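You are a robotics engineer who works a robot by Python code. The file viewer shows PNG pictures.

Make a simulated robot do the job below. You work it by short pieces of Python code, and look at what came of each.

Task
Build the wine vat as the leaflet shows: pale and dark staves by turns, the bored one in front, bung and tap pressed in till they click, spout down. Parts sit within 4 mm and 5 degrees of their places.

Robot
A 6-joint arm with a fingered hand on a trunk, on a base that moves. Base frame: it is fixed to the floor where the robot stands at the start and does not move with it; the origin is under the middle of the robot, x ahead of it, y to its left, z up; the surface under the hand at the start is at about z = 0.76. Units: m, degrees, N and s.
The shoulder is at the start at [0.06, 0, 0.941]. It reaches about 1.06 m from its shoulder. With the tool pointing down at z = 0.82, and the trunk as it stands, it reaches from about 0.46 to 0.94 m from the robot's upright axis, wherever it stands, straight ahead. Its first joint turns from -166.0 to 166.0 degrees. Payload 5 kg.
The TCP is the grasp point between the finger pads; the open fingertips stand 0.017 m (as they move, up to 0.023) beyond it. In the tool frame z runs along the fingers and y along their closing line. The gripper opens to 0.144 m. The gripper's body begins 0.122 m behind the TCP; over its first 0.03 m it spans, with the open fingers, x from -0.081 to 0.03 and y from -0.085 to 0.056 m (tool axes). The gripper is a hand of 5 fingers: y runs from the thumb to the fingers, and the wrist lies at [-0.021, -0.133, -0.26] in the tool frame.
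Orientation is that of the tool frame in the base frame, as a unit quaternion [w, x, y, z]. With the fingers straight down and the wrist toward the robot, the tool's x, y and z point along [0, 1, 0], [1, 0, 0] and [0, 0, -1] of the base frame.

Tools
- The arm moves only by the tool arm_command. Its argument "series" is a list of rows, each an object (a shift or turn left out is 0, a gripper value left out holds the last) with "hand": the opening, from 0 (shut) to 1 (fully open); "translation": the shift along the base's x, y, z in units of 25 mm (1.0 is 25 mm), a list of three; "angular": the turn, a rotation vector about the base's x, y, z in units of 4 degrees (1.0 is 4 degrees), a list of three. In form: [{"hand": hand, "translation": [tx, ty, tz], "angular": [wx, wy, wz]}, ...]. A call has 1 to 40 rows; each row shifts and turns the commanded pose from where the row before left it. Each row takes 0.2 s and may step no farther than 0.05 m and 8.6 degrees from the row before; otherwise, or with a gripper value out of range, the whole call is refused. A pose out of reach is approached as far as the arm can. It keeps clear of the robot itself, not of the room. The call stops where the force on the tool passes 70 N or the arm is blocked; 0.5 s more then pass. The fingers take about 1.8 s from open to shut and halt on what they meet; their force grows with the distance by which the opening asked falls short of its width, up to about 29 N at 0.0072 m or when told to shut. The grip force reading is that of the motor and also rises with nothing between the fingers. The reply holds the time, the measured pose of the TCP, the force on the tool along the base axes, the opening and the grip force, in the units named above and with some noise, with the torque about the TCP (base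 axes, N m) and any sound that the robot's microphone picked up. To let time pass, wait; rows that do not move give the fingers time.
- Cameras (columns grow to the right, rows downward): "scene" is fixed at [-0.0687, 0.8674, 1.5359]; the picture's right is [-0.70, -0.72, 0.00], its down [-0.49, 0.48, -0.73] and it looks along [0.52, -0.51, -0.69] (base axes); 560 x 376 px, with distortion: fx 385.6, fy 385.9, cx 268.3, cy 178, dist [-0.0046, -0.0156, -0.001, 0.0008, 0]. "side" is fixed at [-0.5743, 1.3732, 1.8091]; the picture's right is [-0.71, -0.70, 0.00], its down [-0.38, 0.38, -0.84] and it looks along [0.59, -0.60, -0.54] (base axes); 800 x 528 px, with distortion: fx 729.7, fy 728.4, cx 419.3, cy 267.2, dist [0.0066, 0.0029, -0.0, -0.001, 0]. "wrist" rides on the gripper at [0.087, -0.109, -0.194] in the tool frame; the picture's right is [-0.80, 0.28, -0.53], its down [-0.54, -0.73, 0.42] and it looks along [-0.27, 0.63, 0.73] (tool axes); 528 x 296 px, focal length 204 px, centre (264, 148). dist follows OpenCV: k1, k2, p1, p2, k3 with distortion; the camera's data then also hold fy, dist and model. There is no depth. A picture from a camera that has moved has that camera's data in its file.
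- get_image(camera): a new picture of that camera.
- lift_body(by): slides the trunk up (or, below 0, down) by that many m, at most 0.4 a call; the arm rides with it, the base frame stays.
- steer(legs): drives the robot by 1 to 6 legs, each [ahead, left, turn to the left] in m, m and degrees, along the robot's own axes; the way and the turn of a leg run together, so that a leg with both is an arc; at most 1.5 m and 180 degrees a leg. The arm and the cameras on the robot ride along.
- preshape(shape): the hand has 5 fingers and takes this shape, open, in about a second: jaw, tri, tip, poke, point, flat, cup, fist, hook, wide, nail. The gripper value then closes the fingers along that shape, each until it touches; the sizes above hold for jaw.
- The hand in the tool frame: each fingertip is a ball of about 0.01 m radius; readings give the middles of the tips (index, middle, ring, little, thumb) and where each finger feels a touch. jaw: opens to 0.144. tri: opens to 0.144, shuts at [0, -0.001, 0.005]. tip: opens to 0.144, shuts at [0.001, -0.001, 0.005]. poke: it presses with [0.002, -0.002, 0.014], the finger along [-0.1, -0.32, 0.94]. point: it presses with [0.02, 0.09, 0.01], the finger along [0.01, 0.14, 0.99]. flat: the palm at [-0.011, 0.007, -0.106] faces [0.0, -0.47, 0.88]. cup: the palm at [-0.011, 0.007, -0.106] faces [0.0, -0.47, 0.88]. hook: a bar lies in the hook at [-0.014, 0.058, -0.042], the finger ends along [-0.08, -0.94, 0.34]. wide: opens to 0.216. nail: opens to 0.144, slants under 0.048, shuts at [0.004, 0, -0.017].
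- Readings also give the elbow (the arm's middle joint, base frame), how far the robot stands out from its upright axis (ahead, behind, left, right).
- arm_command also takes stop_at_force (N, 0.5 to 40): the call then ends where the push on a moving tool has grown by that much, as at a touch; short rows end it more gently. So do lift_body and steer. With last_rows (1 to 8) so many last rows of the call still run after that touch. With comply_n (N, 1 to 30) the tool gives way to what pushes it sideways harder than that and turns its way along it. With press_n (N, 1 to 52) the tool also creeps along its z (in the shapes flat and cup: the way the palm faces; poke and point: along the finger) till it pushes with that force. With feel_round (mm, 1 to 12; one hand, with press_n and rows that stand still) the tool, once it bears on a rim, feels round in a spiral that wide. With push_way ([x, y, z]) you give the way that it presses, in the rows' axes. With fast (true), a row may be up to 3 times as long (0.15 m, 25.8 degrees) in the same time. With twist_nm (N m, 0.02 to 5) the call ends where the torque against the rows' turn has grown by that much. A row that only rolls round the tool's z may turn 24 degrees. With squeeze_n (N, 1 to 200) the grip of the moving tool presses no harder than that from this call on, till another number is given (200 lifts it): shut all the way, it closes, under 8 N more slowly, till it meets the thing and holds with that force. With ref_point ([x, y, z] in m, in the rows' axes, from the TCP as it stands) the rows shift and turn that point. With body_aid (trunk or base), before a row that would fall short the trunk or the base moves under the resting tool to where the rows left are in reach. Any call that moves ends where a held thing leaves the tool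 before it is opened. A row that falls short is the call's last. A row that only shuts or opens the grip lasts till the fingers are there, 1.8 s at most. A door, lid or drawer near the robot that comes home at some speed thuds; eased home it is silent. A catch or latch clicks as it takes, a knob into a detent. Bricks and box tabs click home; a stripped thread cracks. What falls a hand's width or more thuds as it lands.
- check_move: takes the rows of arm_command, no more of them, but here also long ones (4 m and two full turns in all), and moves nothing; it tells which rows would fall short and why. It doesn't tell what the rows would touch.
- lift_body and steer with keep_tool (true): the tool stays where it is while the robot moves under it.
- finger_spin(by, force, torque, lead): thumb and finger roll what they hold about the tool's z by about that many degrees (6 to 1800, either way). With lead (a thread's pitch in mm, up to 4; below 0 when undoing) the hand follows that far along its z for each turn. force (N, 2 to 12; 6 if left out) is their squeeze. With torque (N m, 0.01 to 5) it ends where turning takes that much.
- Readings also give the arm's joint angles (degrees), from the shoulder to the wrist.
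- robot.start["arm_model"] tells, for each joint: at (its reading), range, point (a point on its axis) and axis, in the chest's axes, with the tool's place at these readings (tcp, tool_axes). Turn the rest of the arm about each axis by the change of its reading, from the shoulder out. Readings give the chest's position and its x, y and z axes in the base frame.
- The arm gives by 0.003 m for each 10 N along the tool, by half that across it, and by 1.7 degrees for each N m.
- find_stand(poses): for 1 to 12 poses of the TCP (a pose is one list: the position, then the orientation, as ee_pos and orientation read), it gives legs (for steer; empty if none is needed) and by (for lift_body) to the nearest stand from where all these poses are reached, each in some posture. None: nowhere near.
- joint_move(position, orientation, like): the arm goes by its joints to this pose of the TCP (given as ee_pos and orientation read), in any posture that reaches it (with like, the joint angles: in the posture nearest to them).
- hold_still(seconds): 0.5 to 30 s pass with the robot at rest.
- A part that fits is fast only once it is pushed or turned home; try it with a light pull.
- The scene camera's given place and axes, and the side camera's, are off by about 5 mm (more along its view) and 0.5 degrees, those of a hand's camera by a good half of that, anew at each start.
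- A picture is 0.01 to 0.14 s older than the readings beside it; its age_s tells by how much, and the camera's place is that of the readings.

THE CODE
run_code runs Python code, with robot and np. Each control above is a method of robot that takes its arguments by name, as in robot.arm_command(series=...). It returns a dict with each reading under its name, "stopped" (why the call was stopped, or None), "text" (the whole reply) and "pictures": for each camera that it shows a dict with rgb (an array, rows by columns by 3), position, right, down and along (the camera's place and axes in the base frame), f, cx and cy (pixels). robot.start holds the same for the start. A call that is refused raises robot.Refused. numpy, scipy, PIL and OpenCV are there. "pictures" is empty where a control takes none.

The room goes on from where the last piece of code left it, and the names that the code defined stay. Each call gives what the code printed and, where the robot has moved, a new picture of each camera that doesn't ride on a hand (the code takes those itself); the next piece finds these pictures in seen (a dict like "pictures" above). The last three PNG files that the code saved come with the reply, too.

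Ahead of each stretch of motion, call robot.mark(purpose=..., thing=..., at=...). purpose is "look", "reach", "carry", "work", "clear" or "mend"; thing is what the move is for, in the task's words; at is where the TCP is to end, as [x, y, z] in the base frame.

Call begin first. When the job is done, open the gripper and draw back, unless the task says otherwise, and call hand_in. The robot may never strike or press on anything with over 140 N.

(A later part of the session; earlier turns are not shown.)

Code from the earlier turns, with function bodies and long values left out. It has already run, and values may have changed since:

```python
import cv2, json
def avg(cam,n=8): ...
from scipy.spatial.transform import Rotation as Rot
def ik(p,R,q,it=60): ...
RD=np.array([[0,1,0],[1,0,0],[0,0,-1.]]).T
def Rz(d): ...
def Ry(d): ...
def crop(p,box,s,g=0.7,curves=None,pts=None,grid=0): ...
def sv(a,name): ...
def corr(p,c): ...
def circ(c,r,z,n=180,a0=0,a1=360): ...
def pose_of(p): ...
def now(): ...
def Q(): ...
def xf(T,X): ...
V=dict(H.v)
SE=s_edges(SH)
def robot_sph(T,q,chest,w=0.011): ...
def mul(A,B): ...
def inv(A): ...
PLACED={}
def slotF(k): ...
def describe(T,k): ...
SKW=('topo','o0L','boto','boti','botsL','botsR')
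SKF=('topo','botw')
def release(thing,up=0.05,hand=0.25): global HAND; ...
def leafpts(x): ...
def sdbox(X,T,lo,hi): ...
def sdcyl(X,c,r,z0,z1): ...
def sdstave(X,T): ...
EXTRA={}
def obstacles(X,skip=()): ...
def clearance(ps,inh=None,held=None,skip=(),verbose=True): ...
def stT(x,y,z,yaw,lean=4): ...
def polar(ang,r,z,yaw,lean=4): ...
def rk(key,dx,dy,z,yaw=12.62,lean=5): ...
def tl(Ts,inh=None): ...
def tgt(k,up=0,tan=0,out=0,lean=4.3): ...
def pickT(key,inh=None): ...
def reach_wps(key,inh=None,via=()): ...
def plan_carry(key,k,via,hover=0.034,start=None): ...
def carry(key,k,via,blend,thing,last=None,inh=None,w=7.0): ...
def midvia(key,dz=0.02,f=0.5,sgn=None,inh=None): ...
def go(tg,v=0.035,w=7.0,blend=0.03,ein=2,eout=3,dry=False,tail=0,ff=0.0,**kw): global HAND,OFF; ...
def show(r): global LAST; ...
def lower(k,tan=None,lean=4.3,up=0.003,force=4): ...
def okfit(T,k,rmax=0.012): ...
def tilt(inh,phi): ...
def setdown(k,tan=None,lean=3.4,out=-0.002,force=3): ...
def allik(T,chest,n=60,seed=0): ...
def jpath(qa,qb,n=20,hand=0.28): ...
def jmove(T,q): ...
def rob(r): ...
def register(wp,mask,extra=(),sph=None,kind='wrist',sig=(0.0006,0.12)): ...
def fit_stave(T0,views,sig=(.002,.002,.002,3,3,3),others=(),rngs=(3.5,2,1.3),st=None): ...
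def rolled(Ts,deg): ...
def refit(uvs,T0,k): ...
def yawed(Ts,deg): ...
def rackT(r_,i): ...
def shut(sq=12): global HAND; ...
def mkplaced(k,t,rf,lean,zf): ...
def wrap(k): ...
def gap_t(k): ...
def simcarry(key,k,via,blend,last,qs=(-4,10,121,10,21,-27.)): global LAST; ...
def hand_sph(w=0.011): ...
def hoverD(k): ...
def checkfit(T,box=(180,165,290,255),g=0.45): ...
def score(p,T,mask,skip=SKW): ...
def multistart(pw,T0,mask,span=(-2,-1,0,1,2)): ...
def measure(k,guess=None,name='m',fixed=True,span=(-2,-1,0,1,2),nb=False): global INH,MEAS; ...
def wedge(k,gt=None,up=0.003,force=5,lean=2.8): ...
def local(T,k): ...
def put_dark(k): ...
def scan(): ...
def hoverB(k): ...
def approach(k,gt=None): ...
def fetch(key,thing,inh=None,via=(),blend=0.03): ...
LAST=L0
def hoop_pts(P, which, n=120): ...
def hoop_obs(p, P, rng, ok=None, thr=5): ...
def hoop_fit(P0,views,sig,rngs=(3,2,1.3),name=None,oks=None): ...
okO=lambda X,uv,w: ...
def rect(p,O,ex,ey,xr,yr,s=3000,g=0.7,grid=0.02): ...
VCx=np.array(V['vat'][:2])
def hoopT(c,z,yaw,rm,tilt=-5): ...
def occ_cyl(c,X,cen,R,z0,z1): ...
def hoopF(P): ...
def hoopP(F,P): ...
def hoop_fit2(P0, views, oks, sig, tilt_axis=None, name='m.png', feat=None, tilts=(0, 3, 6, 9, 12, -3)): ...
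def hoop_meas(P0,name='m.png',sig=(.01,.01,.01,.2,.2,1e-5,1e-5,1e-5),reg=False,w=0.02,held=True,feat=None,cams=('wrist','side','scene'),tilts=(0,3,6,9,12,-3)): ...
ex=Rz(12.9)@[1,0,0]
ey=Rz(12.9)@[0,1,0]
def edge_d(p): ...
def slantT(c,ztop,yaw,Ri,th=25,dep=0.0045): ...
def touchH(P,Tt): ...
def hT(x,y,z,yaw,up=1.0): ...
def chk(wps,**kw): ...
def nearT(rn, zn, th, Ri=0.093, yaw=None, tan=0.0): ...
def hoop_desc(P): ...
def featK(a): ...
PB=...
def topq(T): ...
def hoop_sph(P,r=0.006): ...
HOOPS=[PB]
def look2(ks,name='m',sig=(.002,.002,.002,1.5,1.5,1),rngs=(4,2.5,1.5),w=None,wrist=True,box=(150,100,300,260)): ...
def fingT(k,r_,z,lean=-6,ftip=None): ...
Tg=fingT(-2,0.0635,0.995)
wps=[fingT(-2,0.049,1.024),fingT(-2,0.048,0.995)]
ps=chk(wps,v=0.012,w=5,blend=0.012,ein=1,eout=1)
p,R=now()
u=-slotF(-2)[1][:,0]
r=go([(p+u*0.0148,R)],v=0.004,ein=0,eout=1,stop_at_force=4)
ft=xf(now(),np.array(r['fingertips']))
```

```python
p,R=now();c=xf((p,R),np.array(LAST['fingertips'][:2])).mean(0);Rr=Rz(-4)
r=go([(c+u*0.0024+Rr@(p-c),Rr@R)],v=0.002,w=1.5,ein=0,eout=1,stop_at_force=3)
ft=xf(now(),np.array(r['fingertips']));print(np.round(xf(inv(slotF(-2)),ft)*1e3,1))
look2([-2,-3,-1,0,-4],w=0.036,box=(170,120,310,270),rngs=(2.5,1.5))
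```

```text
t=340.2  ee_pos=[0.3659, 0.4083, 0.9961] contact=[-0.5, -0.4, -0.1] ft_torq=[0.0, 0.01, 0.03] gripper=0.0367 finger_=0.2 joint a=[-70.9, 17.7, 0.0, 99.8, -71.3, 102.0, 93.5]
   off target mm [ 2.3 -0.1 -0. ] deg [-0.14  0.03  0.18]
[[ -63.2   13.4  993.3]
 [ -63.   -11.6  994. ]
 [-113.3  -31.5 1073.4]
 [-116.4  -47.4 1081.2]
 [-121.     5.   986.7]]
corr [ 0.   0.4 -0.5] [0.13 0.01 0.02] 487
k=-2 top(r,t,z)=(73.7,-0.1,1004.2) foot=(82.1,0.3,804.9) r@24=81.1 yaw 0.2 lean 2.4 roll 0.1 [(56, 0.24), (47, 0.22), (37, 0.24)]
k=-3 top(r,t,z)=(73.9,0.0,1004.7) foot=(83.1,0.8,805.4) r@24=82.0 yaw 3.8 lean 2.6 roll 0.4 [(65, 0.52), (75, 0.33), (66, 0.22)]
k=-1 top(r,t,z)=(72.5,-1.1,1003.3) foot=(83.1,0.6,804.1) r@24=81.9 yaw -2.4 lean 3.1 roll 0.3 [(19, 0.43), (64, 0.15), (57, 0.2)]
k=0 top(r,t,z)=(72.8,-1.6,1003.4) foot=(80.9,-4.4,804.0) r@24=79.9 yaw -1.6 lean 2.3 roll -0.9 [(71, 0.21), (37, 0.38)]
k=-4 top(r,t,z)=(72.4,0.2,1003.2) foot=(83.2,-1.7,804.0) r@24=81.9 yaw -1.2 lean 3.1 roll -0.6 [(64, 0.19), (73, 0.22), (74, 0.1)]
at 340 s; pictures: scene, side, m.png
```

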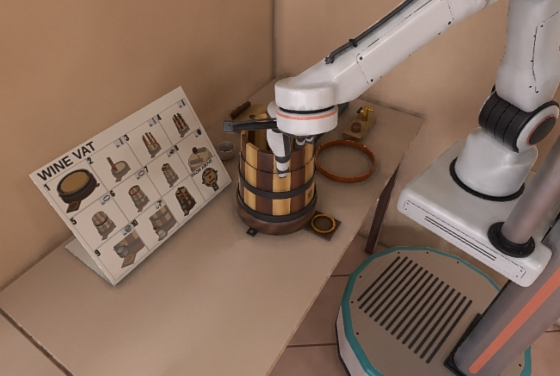

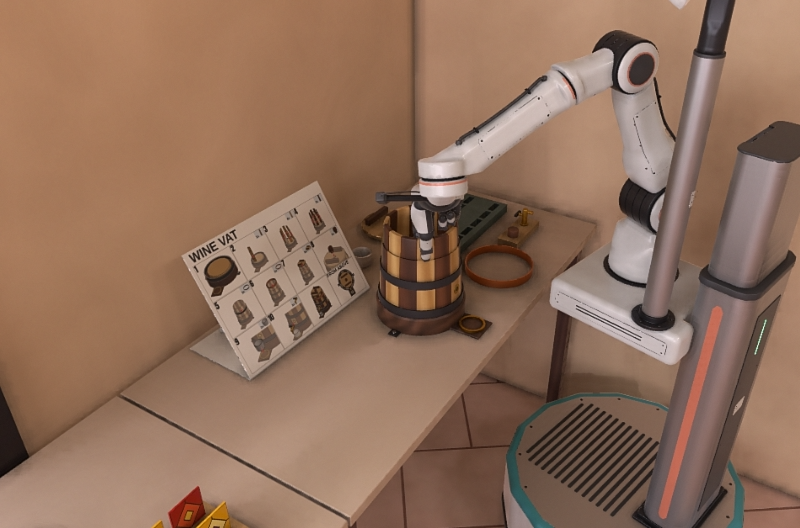

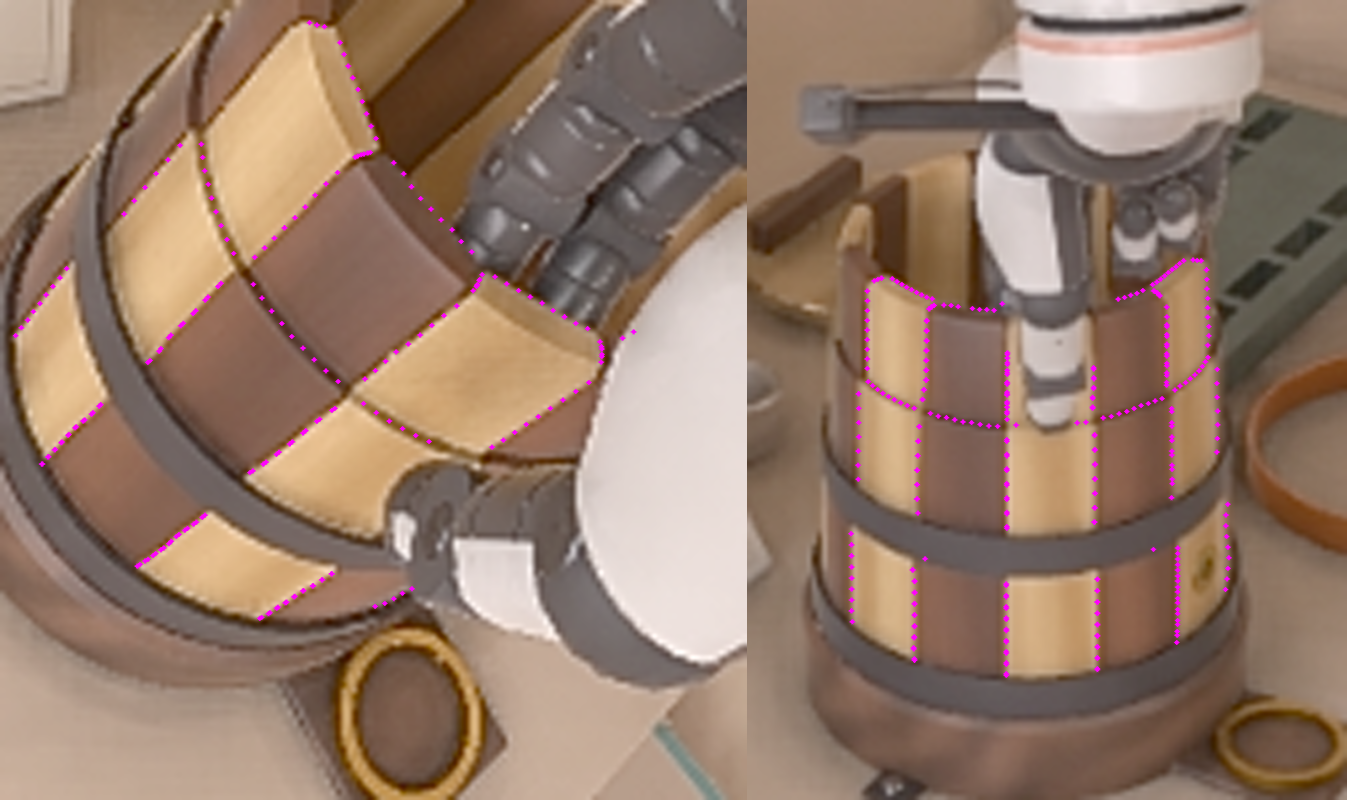

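```python
def topview(p,z=1.0036,s=5000,R=0.092,ideal=True,g=0.6):
    a=rect(p,[*VCx,z],-ey,-ex,(-R,R),(-R,R),s,g,0)
    if ideal:
        for k in range(-6,8):
            X=topq(tgt(k,0,-0.0006,0,2.7));uv=np.stack([(X-[*VCx,0])@-ey,(X-[*VCx,0])@-ex],1);uv=(uv+R)*s
            for q_ in uv[[0,1,2,4]]: cv2.circle(a,tuple(np.round(q_*16).astype(int)),24,(0,255,0),-1,cv2.LINE_AA,4)
    return a
wp=avg('wrist',8);pw=corr(wp,V['wrist']);S2=corr(avg('side',10),V['side'])
sv(np.hstack([topview(pw),topview(S2)]),'m.png')
```

```text
at 340 s; pictures: m.png
```

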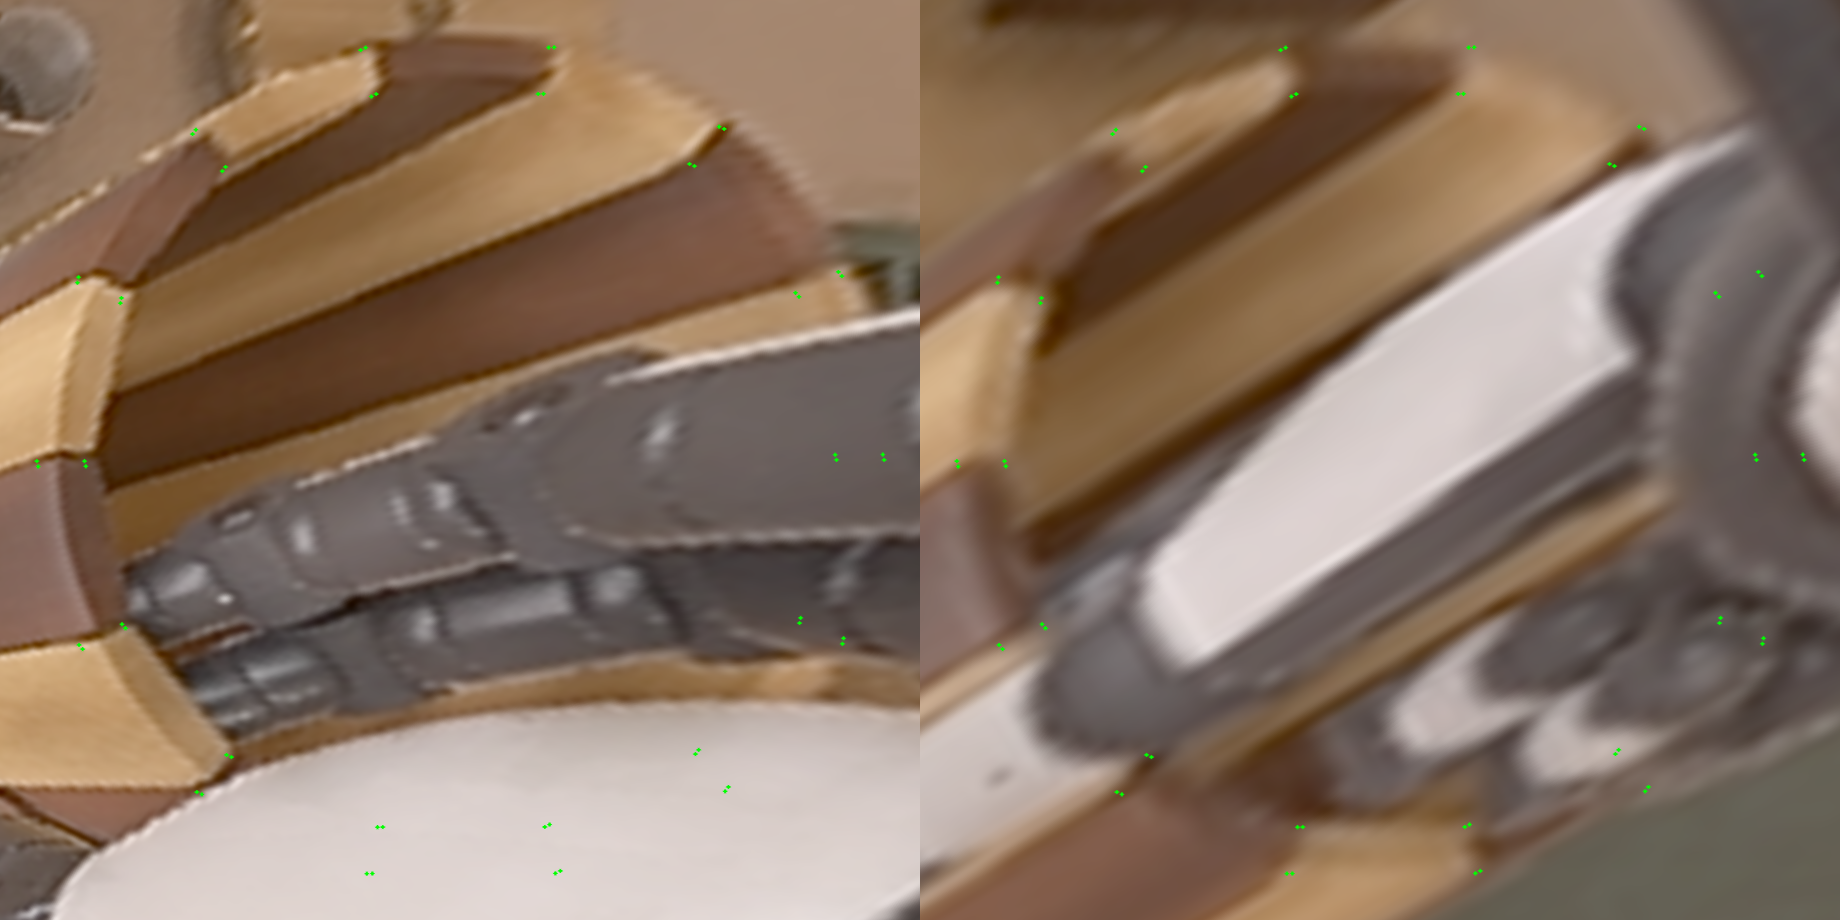

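```python
cv_=[(topq(PLACED[k])[:2],(0,255,0)) for k in (-2,-3,-4)]+[(topq(tgt(k,0,-0.0006,0,2.7))[:2],(0,160,255)) for k in (-2,-3,-4)]
sv(np.hstack([crop(pw,(215,115,295,200),11,0.5),crop(pw,(215,115,295,200),11,0.5,cv_)]),'m.png')
print(SE.keys(),SKW,SKF)
```

```text
dict_keys(['inL', 'o0L', 'o1L', 'o2L', 'topsL', 'botsL', 'inR', 'o0R', 'o1R', 'o2R', 'topsR', 'botsR', 'topi', 'boti', 'topo', 'boto', 'l2', 'l1', 'botw']) ('topo', 'o0L', 'boto', 'boti', 'botsL', 'botsR') ('topo', 'botw')
at 340 s; pictures: m.png
```

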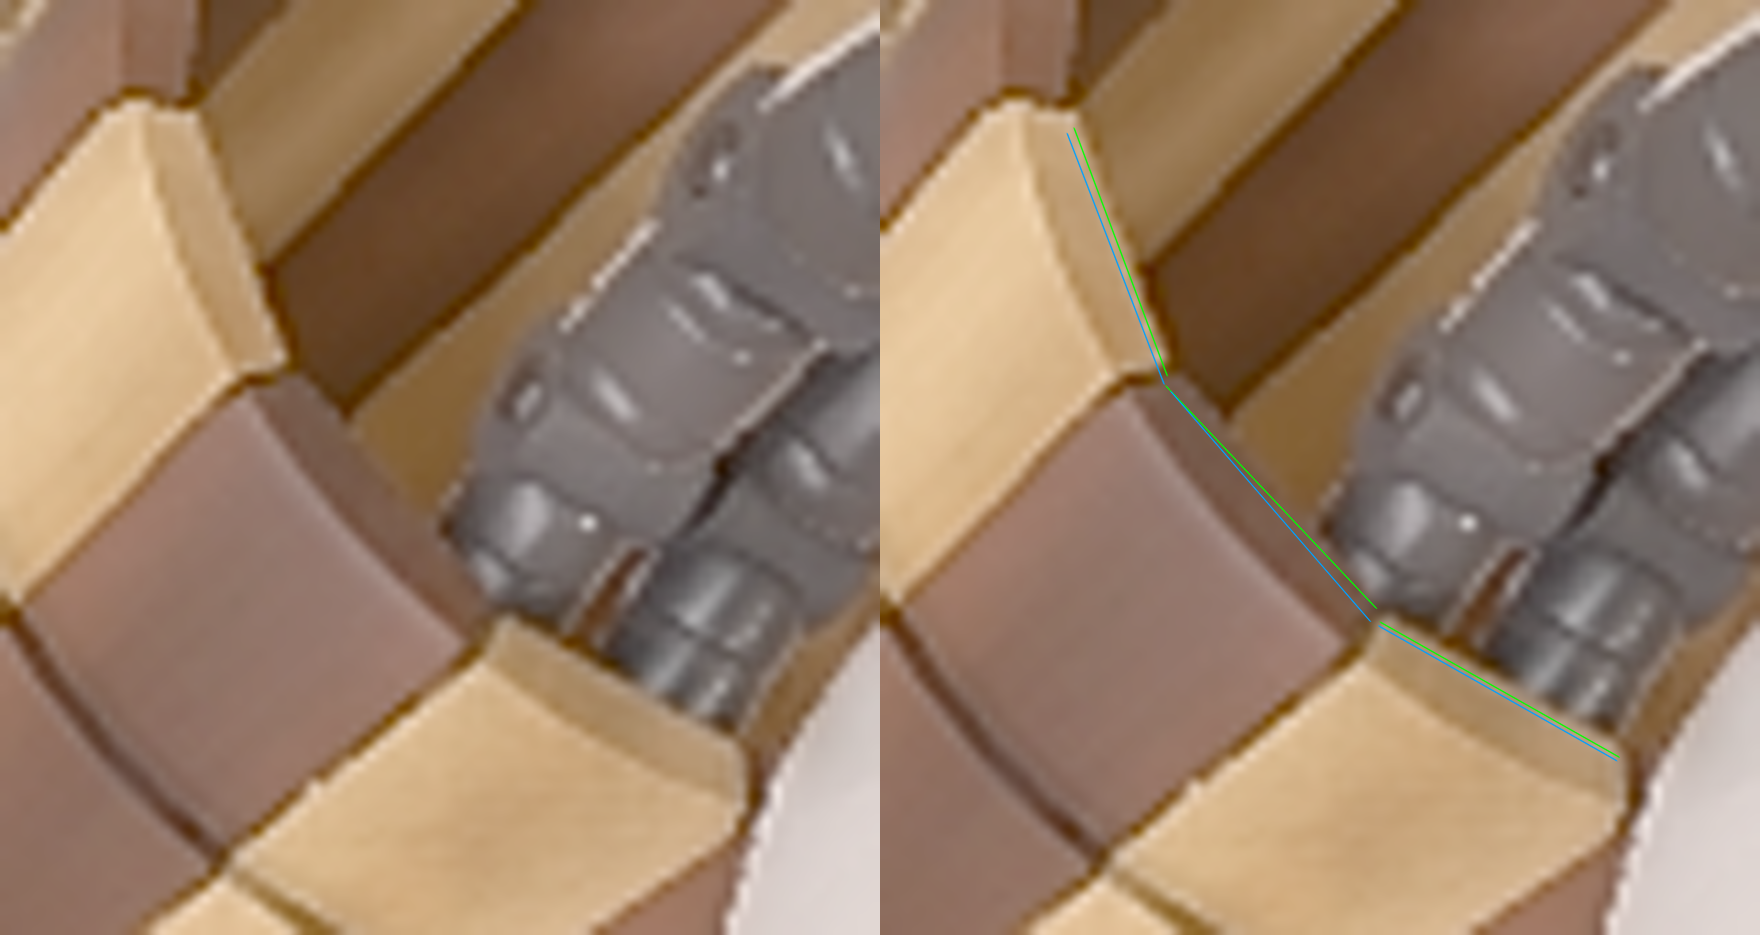

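```python
def featO(a):
    a=a.astype(float)+8;return 4.0*(a[...,0]-a[...,2])/(a.sum(2))
HO0=np.array([0.413,0.078,0.7594,0,0,0.0898,0.0868,0.0204])
HO,Tt=hoop_meas(HO0,held=False,sig=(.005,.005,1e-5,1e-5,1e-5,.002,.002,.0003),feat=featO,cams=('side','scene'),w=0.036)
def inT(c,zb,yaw,Ro,th=22,hf=0.0108,yf=0.0105,gap=0.0):
    # fingers outside at polar angle yaw; finger tip centres hf above zb
    R=Rz(yaw)@Ry(th)@RD;fc=np.array([c[0],c[1],zb+hf])+Rz(yaw)@[Ro+0.0077+gap,0,0]
    return fc-R@[0,yf,0.005],R
chest=np.array(LAST['chest position'])
for yaw in (-130,-110,-95,-80,-60,-30):
    s=''
    for c,z in ((HO[:2],0.7594),(HO[:2],0.85),(VCx,1.0),(VCx,1.04)):
        Tt=inT(c,z,yaw,0.09);q_,e,s_=ik(Tt[0]-chest,Tt[1],Q(),300);s+=' %s%s'%(np.round(q_).astype(int).tolist(),'!' if e>1e-3 else '')
    print(yaw,s)
```

```text
[0.4156 0.0753 0.7594] tilt [-0.  0.] [88.5 87.5 20.4] [(206, 0.29), (207, 0.33)]
-130  [-8, 6, 146, -28, 46, 139] [-8, -9, 144, -30, 66, 127] [-44, 2, 109, -33, 101, 143] [-44, 0, 105, -36, 108, 140]
-110  [-4, 8, 144, -34, 42, 123] [-4, -6, 142, -34, 61, 109] [-41, 2, 110, -37, 99, 123] [-41, 0, 105, -41, 106, 119]
-95  [-2, 10, 142, -38, 39, 111] [-2, -4, 140, -35, 56, 96] [-39, 3, 108, -40, 95, 108] [-39, 1, 104, -43, 103, 104]
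-80  [-1, 12, 139, -39, 35, 99] [-1, -2, 137, -35, 52, 83] [-37, 4, 107, -41, 91, 94] [-37, 3, 103, -44, 98, 90]
-60  [-1, 14, 135, -38, 31, 80] [-1, 2, 133, -33, 46, 65] [-36, 7, 103, -40, 85, 76] [-36, 6, 99, -43, 92, 72]
-30  [-3, 18, 129, -29, 25, 48] [-3, 6, 128, -25, 40, 35] [-35, 13, 96, -37, 77, 49] [-35, 11, 92, -39, 84, 45]
at 340 s; pictures: m.png
```

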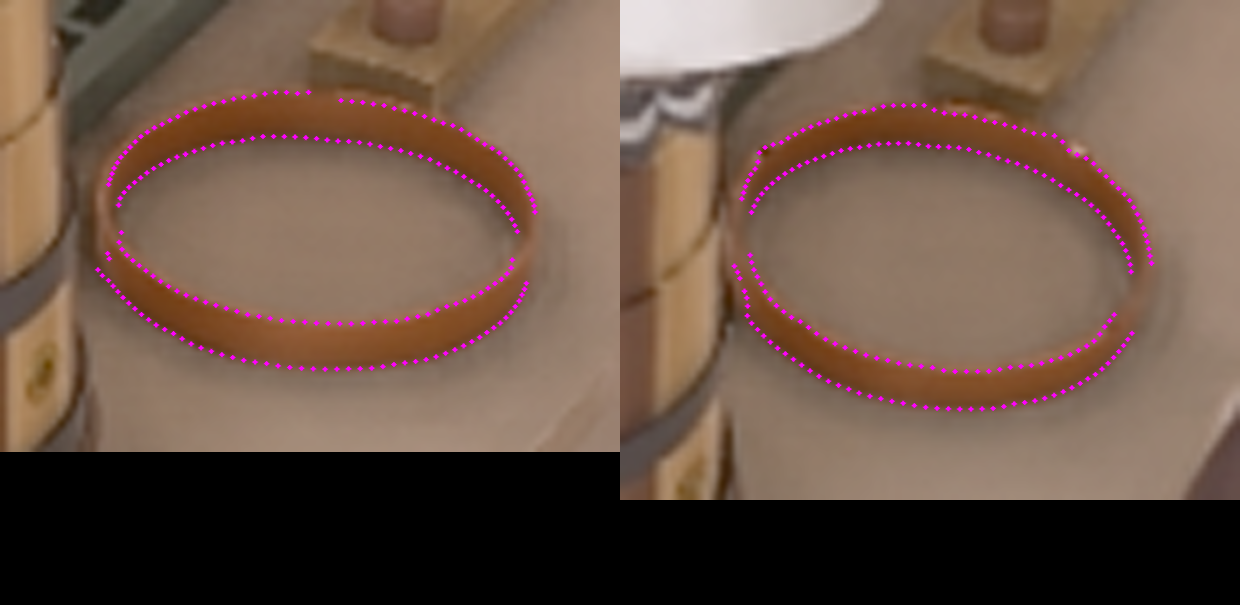

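```python
HO[5:7]=[0.0896,0.0864]
EXTRA['holder']=lambda X:sdbox(X,(np.array([0.485,-0.093,0]),Rz(12.9)),[-.032,-.062,.75],[.032,.062,.835])
YO=-98
G=inT(HO[:2],0.7594,YO,0.0896,yf=0.0186,gap=0.0075)
p,R=now()
robot.mark(purpose='reach',thing='orange hoop',at=[float(x) for x in G[0]])
wps=[(p-u*0.011+[0,0,0.004],R,0.25),(p-u*0.013+[0,0,0.055],R,0.25),(np.array([0.40,0.16,1.05]),Rz(-75)@Ry(10)@RD,0.2),(G[0]+[0,0.005,0.13],G[1],0.14),(G[0]+[0,0,0.04],G[1],0.12)]
kw=dict(blend=[0.005,0.025,0.07,0.05,0])
ps=chk(wps,**kw);clearance(ps)
```

```text
n=20 err=0.0000 minsv=0.102 margin=5 maxstep=7 end=[ -3.   2. 142. -35.  48. 106.]
every row is in reach
fingertips at the last pose, as now bent (base frame): [[0.41, -0.039, 0.807], [0.385, -0.036, 0.807], [0.363, -0.029, 0.9], [0.347, -0.028, 0.909], [0.406, 0.016, 0.829]]
p-2:0 p-2:9 p-2:11 p-2:25 p-1:28 p0:29 p1:30 p1:31 p2:44 p2:63 p2:85 p2:107 p2:124 p2:145 holder:121 holder:92 holder:63 holder:38 holder:28 holder:27 holder:27
at 340 s; pictures: scene, side
```

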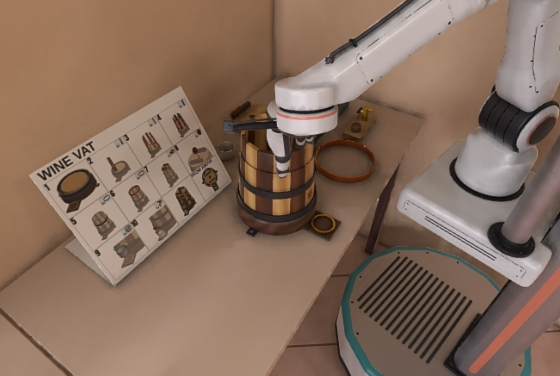

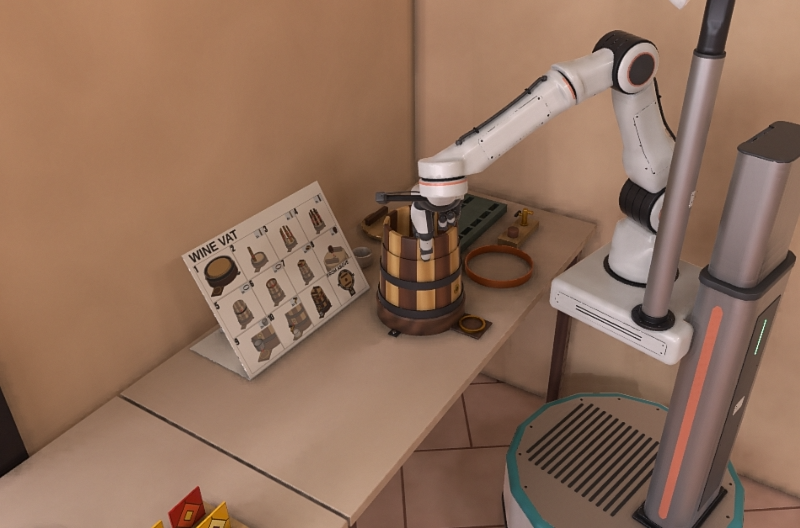

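```python
r=go(wps,**kw);print(r['fingertips'])
WA=avg('wrist',8);pw=corr(WA,V['wrist'])
HO,Tt=hoop_meas(HO,held=False,sig=(.005,.005,1e-5,1e-5,1e-5,.0005,.0005,.0003),feat=featO,w=0.02,name=None)
sv(crop(pw,(0,0,528,296),3,0.7,[hoop_pts(HO,w)[0] for w in ('to',)]),'w.png')
S3=corr(avg('side',8),V['side']);C3=corr(avg('scene',8),V['scene'])
sv(np.hstack([crop(S3,(365,185,485,345),5,0.6),crop(C3,(222,95,342,255),5,0.6)]),'m.png')
```

```text
t=344.7  ee_pos=[0.405, -0.014, 0.8228] contact=[-0.1, 0.2, 0.5] ft_torq=[-0.01, -0.05, 0.01] gripper=0.0182 finger_=0.0 joint a=[-2.4, 2.0, 0.0, 141.5, -34.7, 48.1, 105.6]
   off target mm [2.3 0.5 0.7] deg [ 0.49 -0.1  -0.31]
[[0.0123, 0.0189, 0.0064], [-0.0131, 0.019, 0.0055], [-0.0355, -0.0096, -0.079], [-0.0504, -0.0125, -0.0883], [0.0001, -0.0197, 0.0032]]
[0.4163 0.0747 0.7594] tilt [-0.  0.] [89.3 87.5 20. ] [(75, 0.49), (207, 0.34), (207, 0.39)]
at 345 s; pictures: scene, side, w.png, m.png
```

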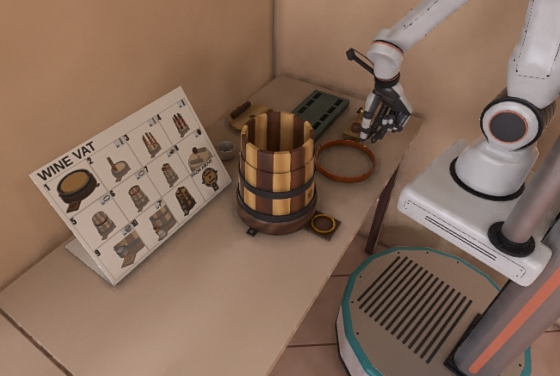

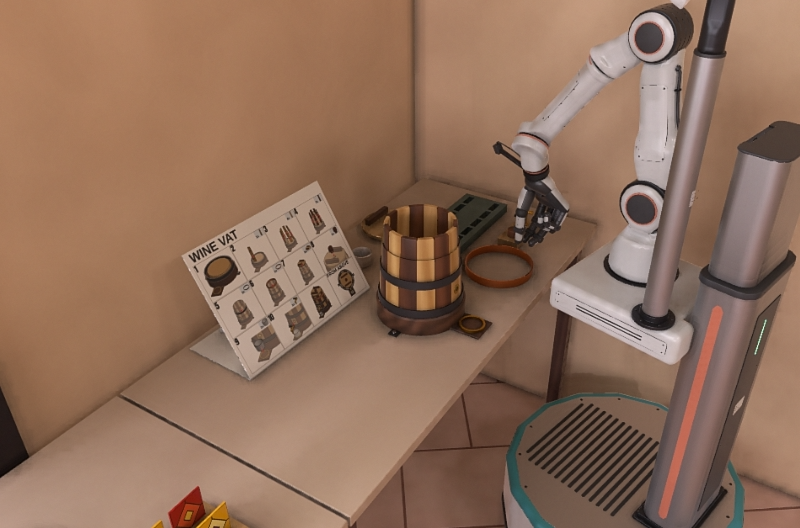

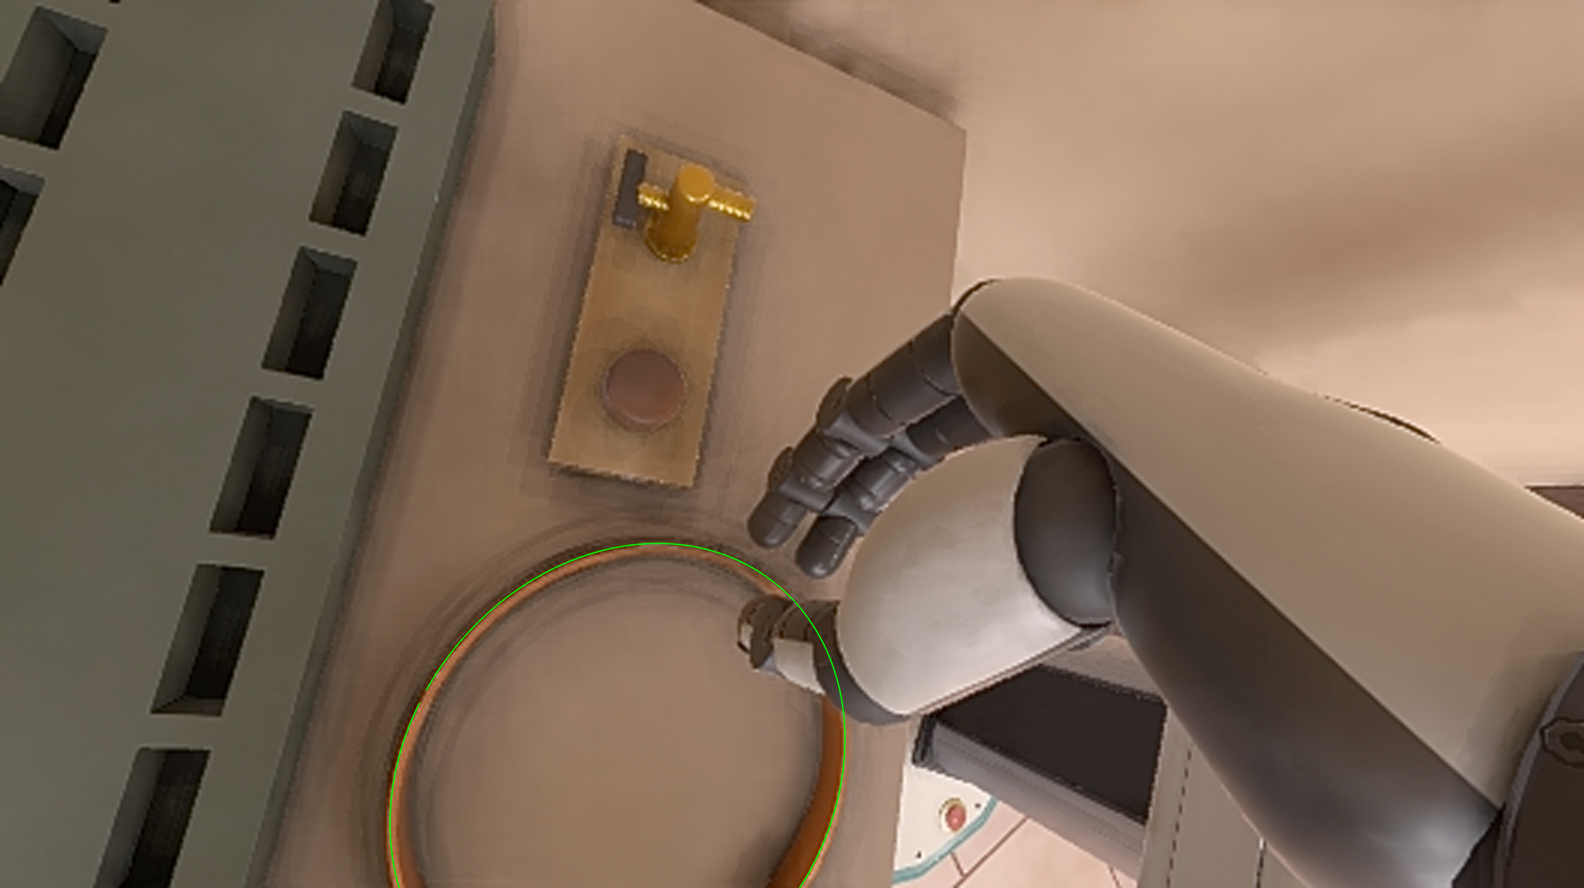

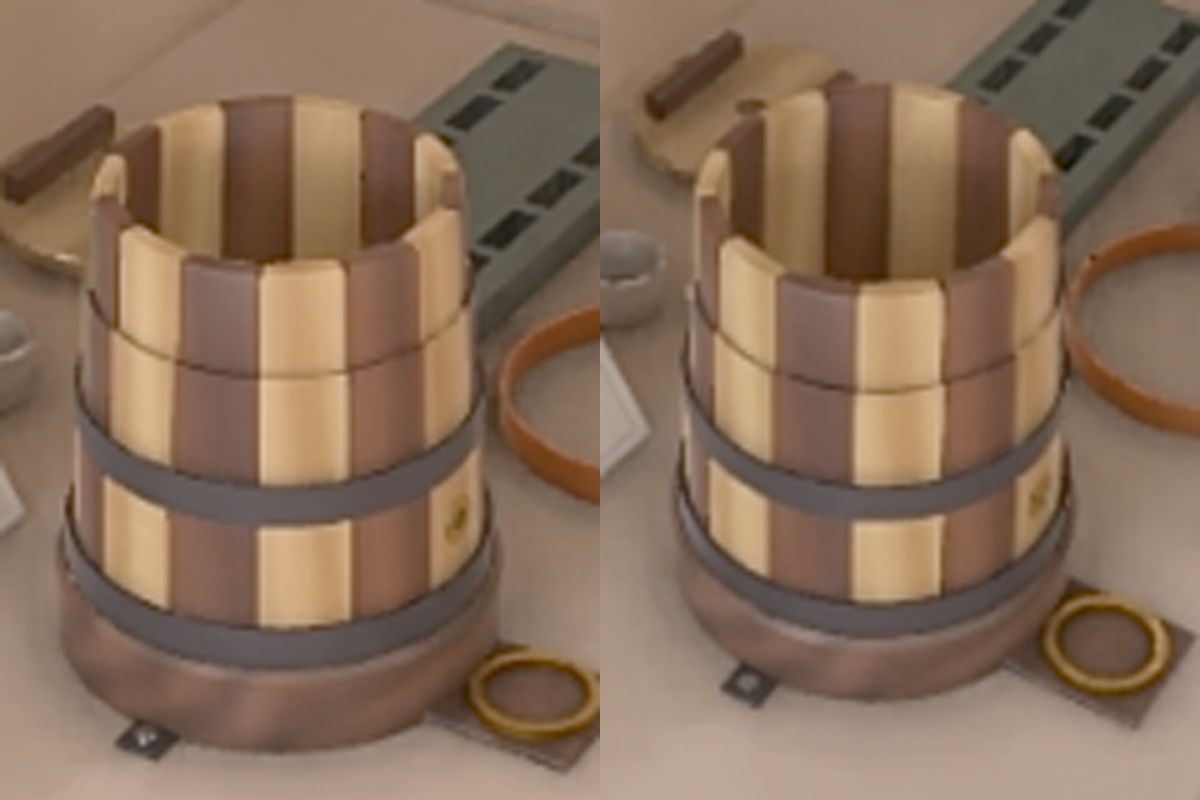

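```python
HO[5:8]=[0.090,0.0868,0.0202]
G=inT(HO[:2],0.7594,YO,0.090,yf=0.019,gap=0.0075,hf=0.008)
r=go([(G[0],G[1],0.12)],v=0.008,ein=1,eout=3,stop_at_force=2.5,ff=0.3);print(r['fingertips'])
WB=avg('wrist',8);Tt=pose_of(WB)
ft=xf(Tt,np.array(r['fingertips']));print(np.round((ft[:,2]-0.7594)*1e3,1),np.round(np.hypot(*(ft[:,:2]-HO[:2]).T)*1e3,1))
```

```text
t=347.2 STOP:stopped in row 8: the force on the tool changed by as much as was aske ee_pos=[0.4006, -0.0147, 0.7828] contact=[0.3, -0.1, 1.6] ft_torq=[-0.04, 0.0, 0.02] gripper=0.0178 finger_=0.1 joint a=[-2.5, 8.3, 0.0, 142.5, -37.0, 40.9, 112.4]
   touch: [[0.0082, 0.0194, 0.0171], -, -, -, -]
   off target mm [-3.8 -0.9  4. ] deg [-0.16  0.23  0.21]
[[0.0123, 0.0175, 0.005], [-0.0125, 0.0186, 0.0044], [-0.0355, -0.0096, -0.079], [-0.0504, -0.0125, -0.0883], [0.0001, -0.0197, 0.0032]]
[ 12.6  12.8 100.8 110.5  28.1] [105.6 107.8 118.  124.4  71.5]
at 347 s; pictures: scene, side
```

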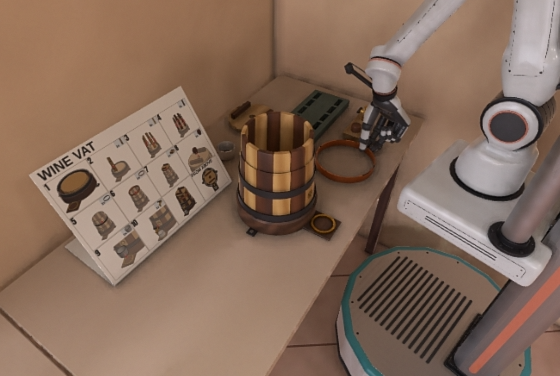

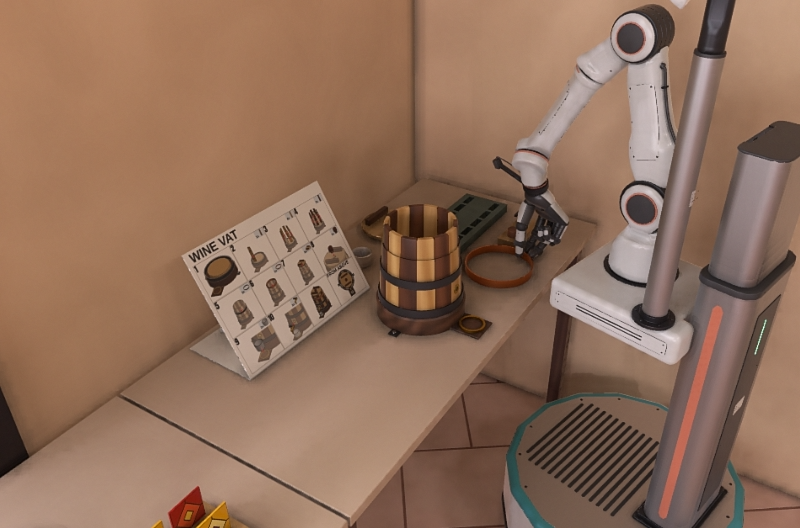

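```python
G=inT(HO[:2],0.7594,YO,0.090,th=18,yf=0.0105,gap=0.0,hf=0.0124)
p,R=now();dp=(G[0]-p)/0.025;dr=np.degrees(Rot.from_matrix(G[1]@R.T).as_rotvec())/4;print(dp*25,dr*4)
fz=[0.1,0.4,0.5];fx=[0.4,0.35,0.25]
rows=[{'hand':h,'translation':[float(dp[0]*a),float(dp[1]*a),float(dp[2]*b)],'angular':[float(x*a) for x in dr]} for h,a,b in zip((0.07,0.03,0.0),fx,fz)]+[{'hand':0.0}]
r=robot.arm_command(series=rows,squeeze_n=28);HAND=0.0;show(r);print(r['fingertips'])
P8,Tt=hoop_meas(HO,tilts=(0,2,4),sig=(.004,.004,.003,.05,.05,1e-5,1e-5,1e-5),feat=featO);touchH(P8,Tt)
```

```text
[ 3.8583  1.0833 -3.337 ] [-3.7973  0.3193 -0.2066]
t=348.5  ee_pos=[0.4034, -0.0158, 0.7814] contact=[-3.2, -1.0, 6.6] ft_torq=[-0.2, 0.03, -0.06] gripper=0.008 finger_=28.2 joint a=[-6.4, 9.9, 0.0, 141.5, -43.4, 44.0, 120.2]
   touch: [[0.0123, 0.004, 0.0074], [-0.0077, 0.0061, 0.012], -, -, [0.0014, 0.0005, -0.0012]]
[[0.0122, 0.0102, 0.0038], [-0.0114, 0.0114, 0.004], [-0.0344, -0.0081, -0.0896], [-0.0509, -0.0091, -0.0984], [0.0009, -0.0084, 0.0023]]
[0.4159 0.0702 0.7595] tilt [-0.1   0.41] [90.  86.8 20.2] [(63, 0.59), (191, 0.4), (193, 0.41)]
  h 11.6 r 87.9  h 6.4 r 87.9  h 20.8 r 86.3
at 348 s; pictures: scene, side, m.png
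```

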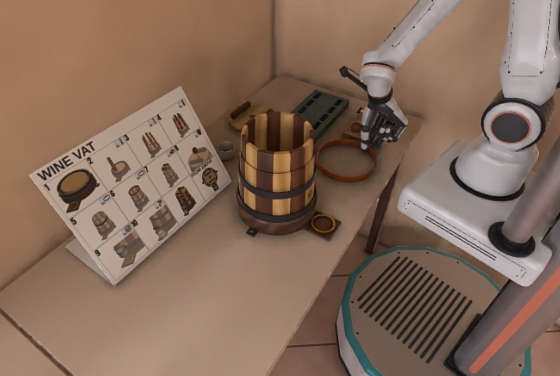

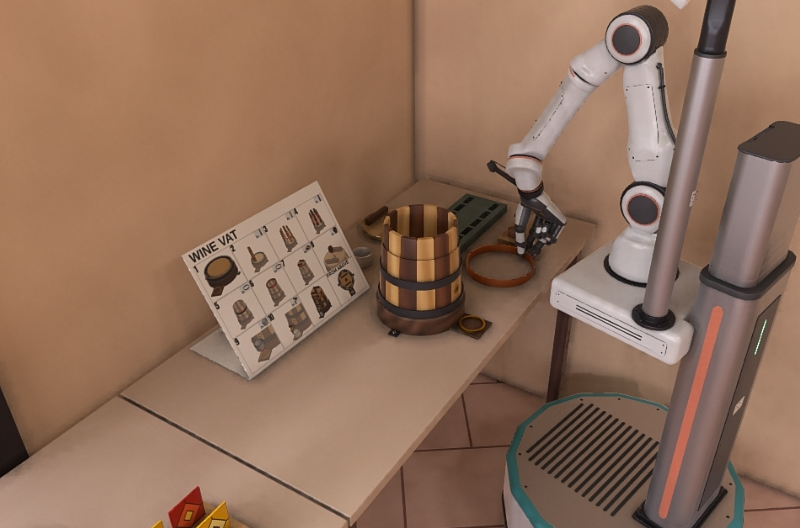

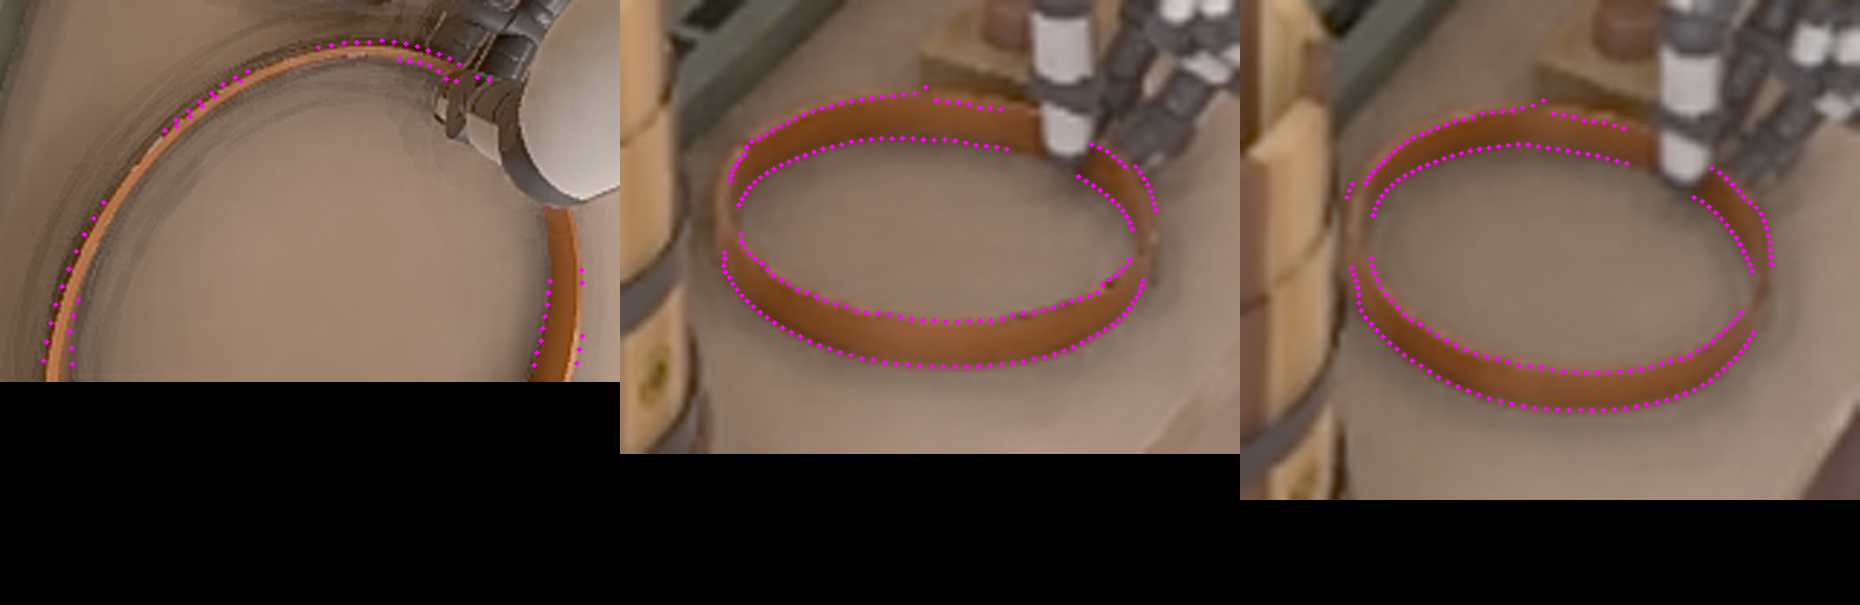

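```python
robot.mark(purpose='carry',thing='orange hoop',at=[0.43,0.26,1.02])
p,R=now();pc=p+R@[0,0,0.004];Rr=Rot.from_rotvec(np.radians(3)*(Rz(YO)@[0,1,0])).as_matrix()
r=go([(pc+[0,0,0.016]+Rr@(p-pc),Rr@R)],v=0.005,w=3,ein=1,eout=1,tail=2);print(r['fingertips'])
P9,Tt=hoop_meas(P8+np.array([0,0,0.016,0,0,0,0,0]),tilts=(0,3,-3,-6),feat=featO);touchH(P9,Tt)
```

```text
t=350.8  ee_pos=[0.4051, -0.0136, 0.7959] contact=[-0.1, 0.2, -2.5] ft_torq=[-0.22, 0.05, -0.06] gripper=0.0074 finger_=27.9 joint a=[-3.9, 6.7, 0.0, 141.7, -38.0, 44.2, 112.5]
   mean force: [-0.16, -0.03, -2.7] | touch: [[0.0104, 0.0039, 0.0064], [-0.008, 0.0056, 0.012], -, -, [0.0012, -0.0007, -0.0003]]
   off target mm [ 0.8  2.5 -0.6] deg [ 0.26  0.16 -0.01]
[[0.0109, 0.0115, 0.0039], [-0.0118, 0.0122, 0.0038], [-0.0364, -0.0072, -0.0915], [-0.0533, -0.0077, -0.1012], [0.0005, -0.0086, 0.0018]]
[0.4153 0.0746 0.7792] tilt [ 2.53 -0.46] [90.  86.8 20.2] [(68, 0.58), (193, 0.42), (193, 0.41)]
  h 12.4 r 89.1  h 6.5 r 88.3  h 20.1 r 86.0
at 351 s; pictures: scene, side, m.png
```

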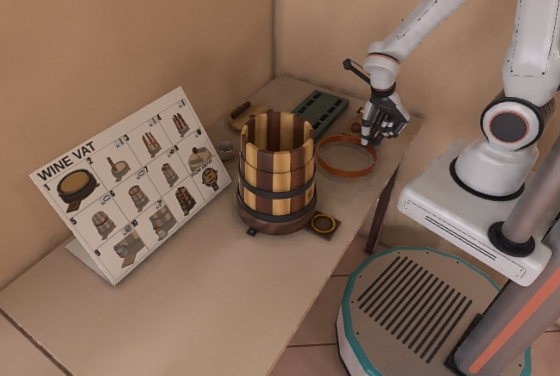

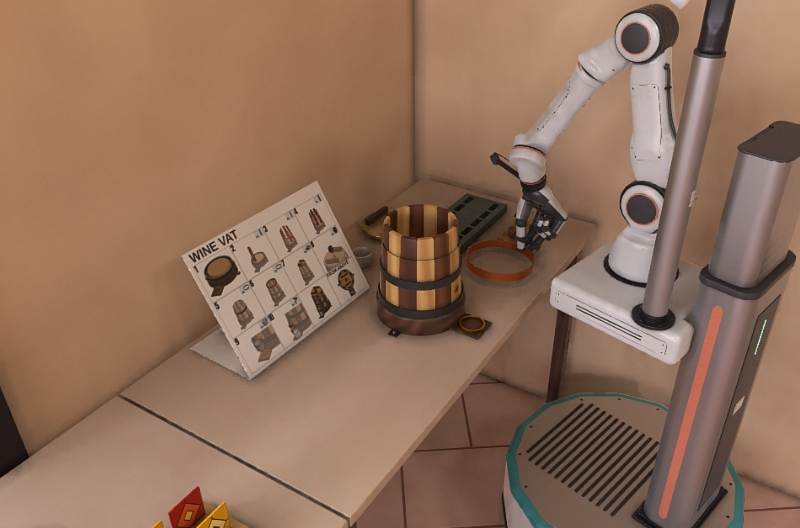

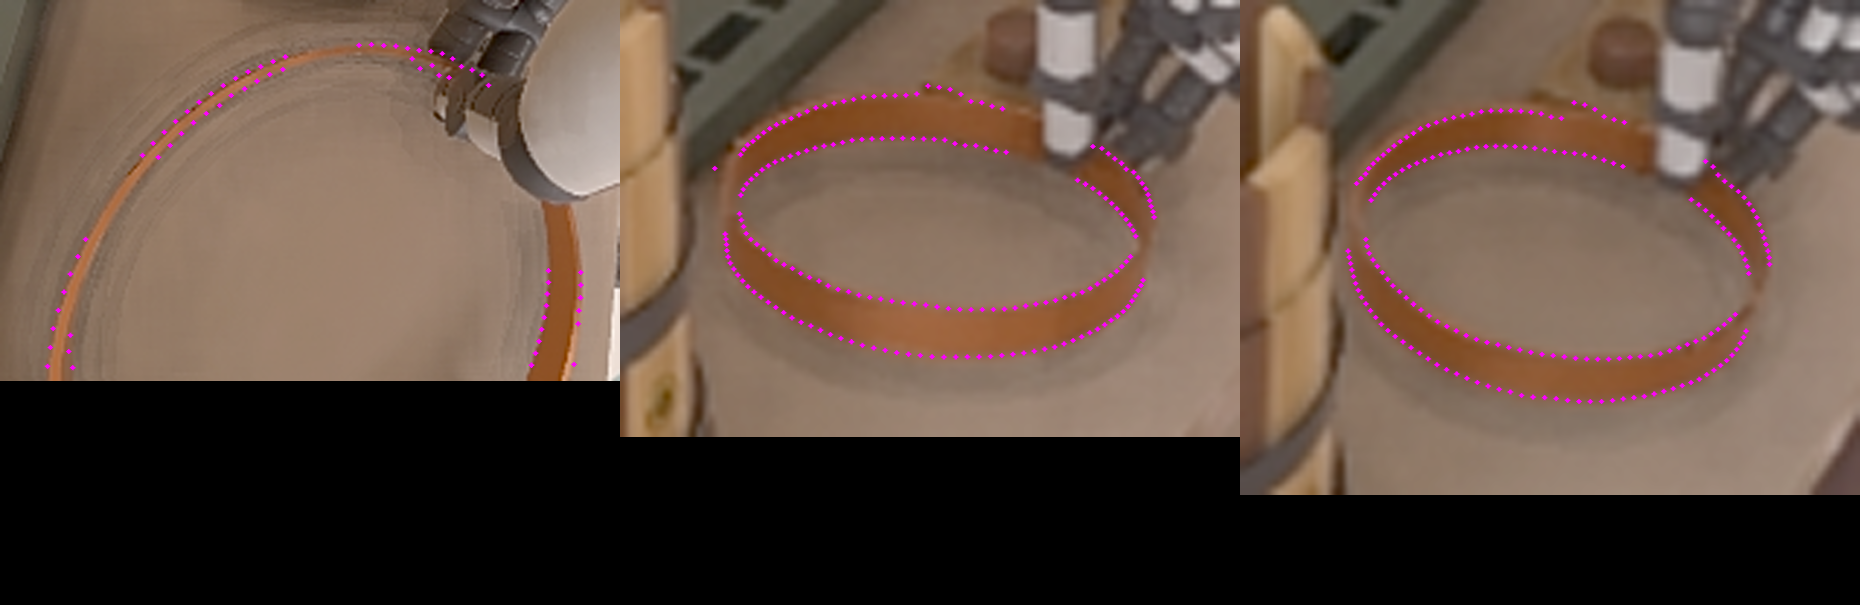

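```python
F9=hoopF(P9);F9=(F9[0],F9[1]@Rz(YO+180));HIN=mul(inv(Tt),F9);YH=90
HPTS=np.vstack([circ([0,0],0.0885,0,36),circ([0,0],0.0885,0.02,36)])
wps=[hT(0.418,0.085,0.92,83,1),hT(0.425,0.15,1.05,86,1),hT(VCx[0],VCx[1],1.04,YH,0),hT(VCx[0],VCx[1],1.024,YH,0)]
kw=dict(v=0.025,blend=[0.05,0.06,0.014,0],ein=3,eout=3)
ps=chk(wps,**kw);clearance(ps,HIN,HPTS)
```

```text
n=23 err=0.0000 minsv=0.096 margin=5 maxstep=5 end=[-40.   5. 103. -46. 103. 101.]
every row is in reach
fingertips at the last pose, as now bent (base frame): [[0.45, 0.25, 1.038], [0.427, 0.249, 1.037], [0.403, 0.237, 1.134], [0.386, 0.235, 1.142], [0.44, 0.267, 1.046]]
table:16/table:15 table:22/table:21 holder:24/holder:29 holder:24/holder:30 holder:29/holder:32 holder:43/holder:42 holder:62/holder:61 holder:83/p2:80 holder:106/p2:74 holder:129/p2:66 holder:153/p3:60 holder:176/p3:50 p3:186/p3:40 p3:172/p3:37 p3:154/p4:40 p3:133/p4:43 p3:111/p4:42 p3:90/p5:41 p3:71/p5:39 p3:55/p6:38 p3:45/p-6:36 p3:40/p-3:34 p3:29/p4:24 p3:24/p4:18
at 351 s; pictures: scene, side
```

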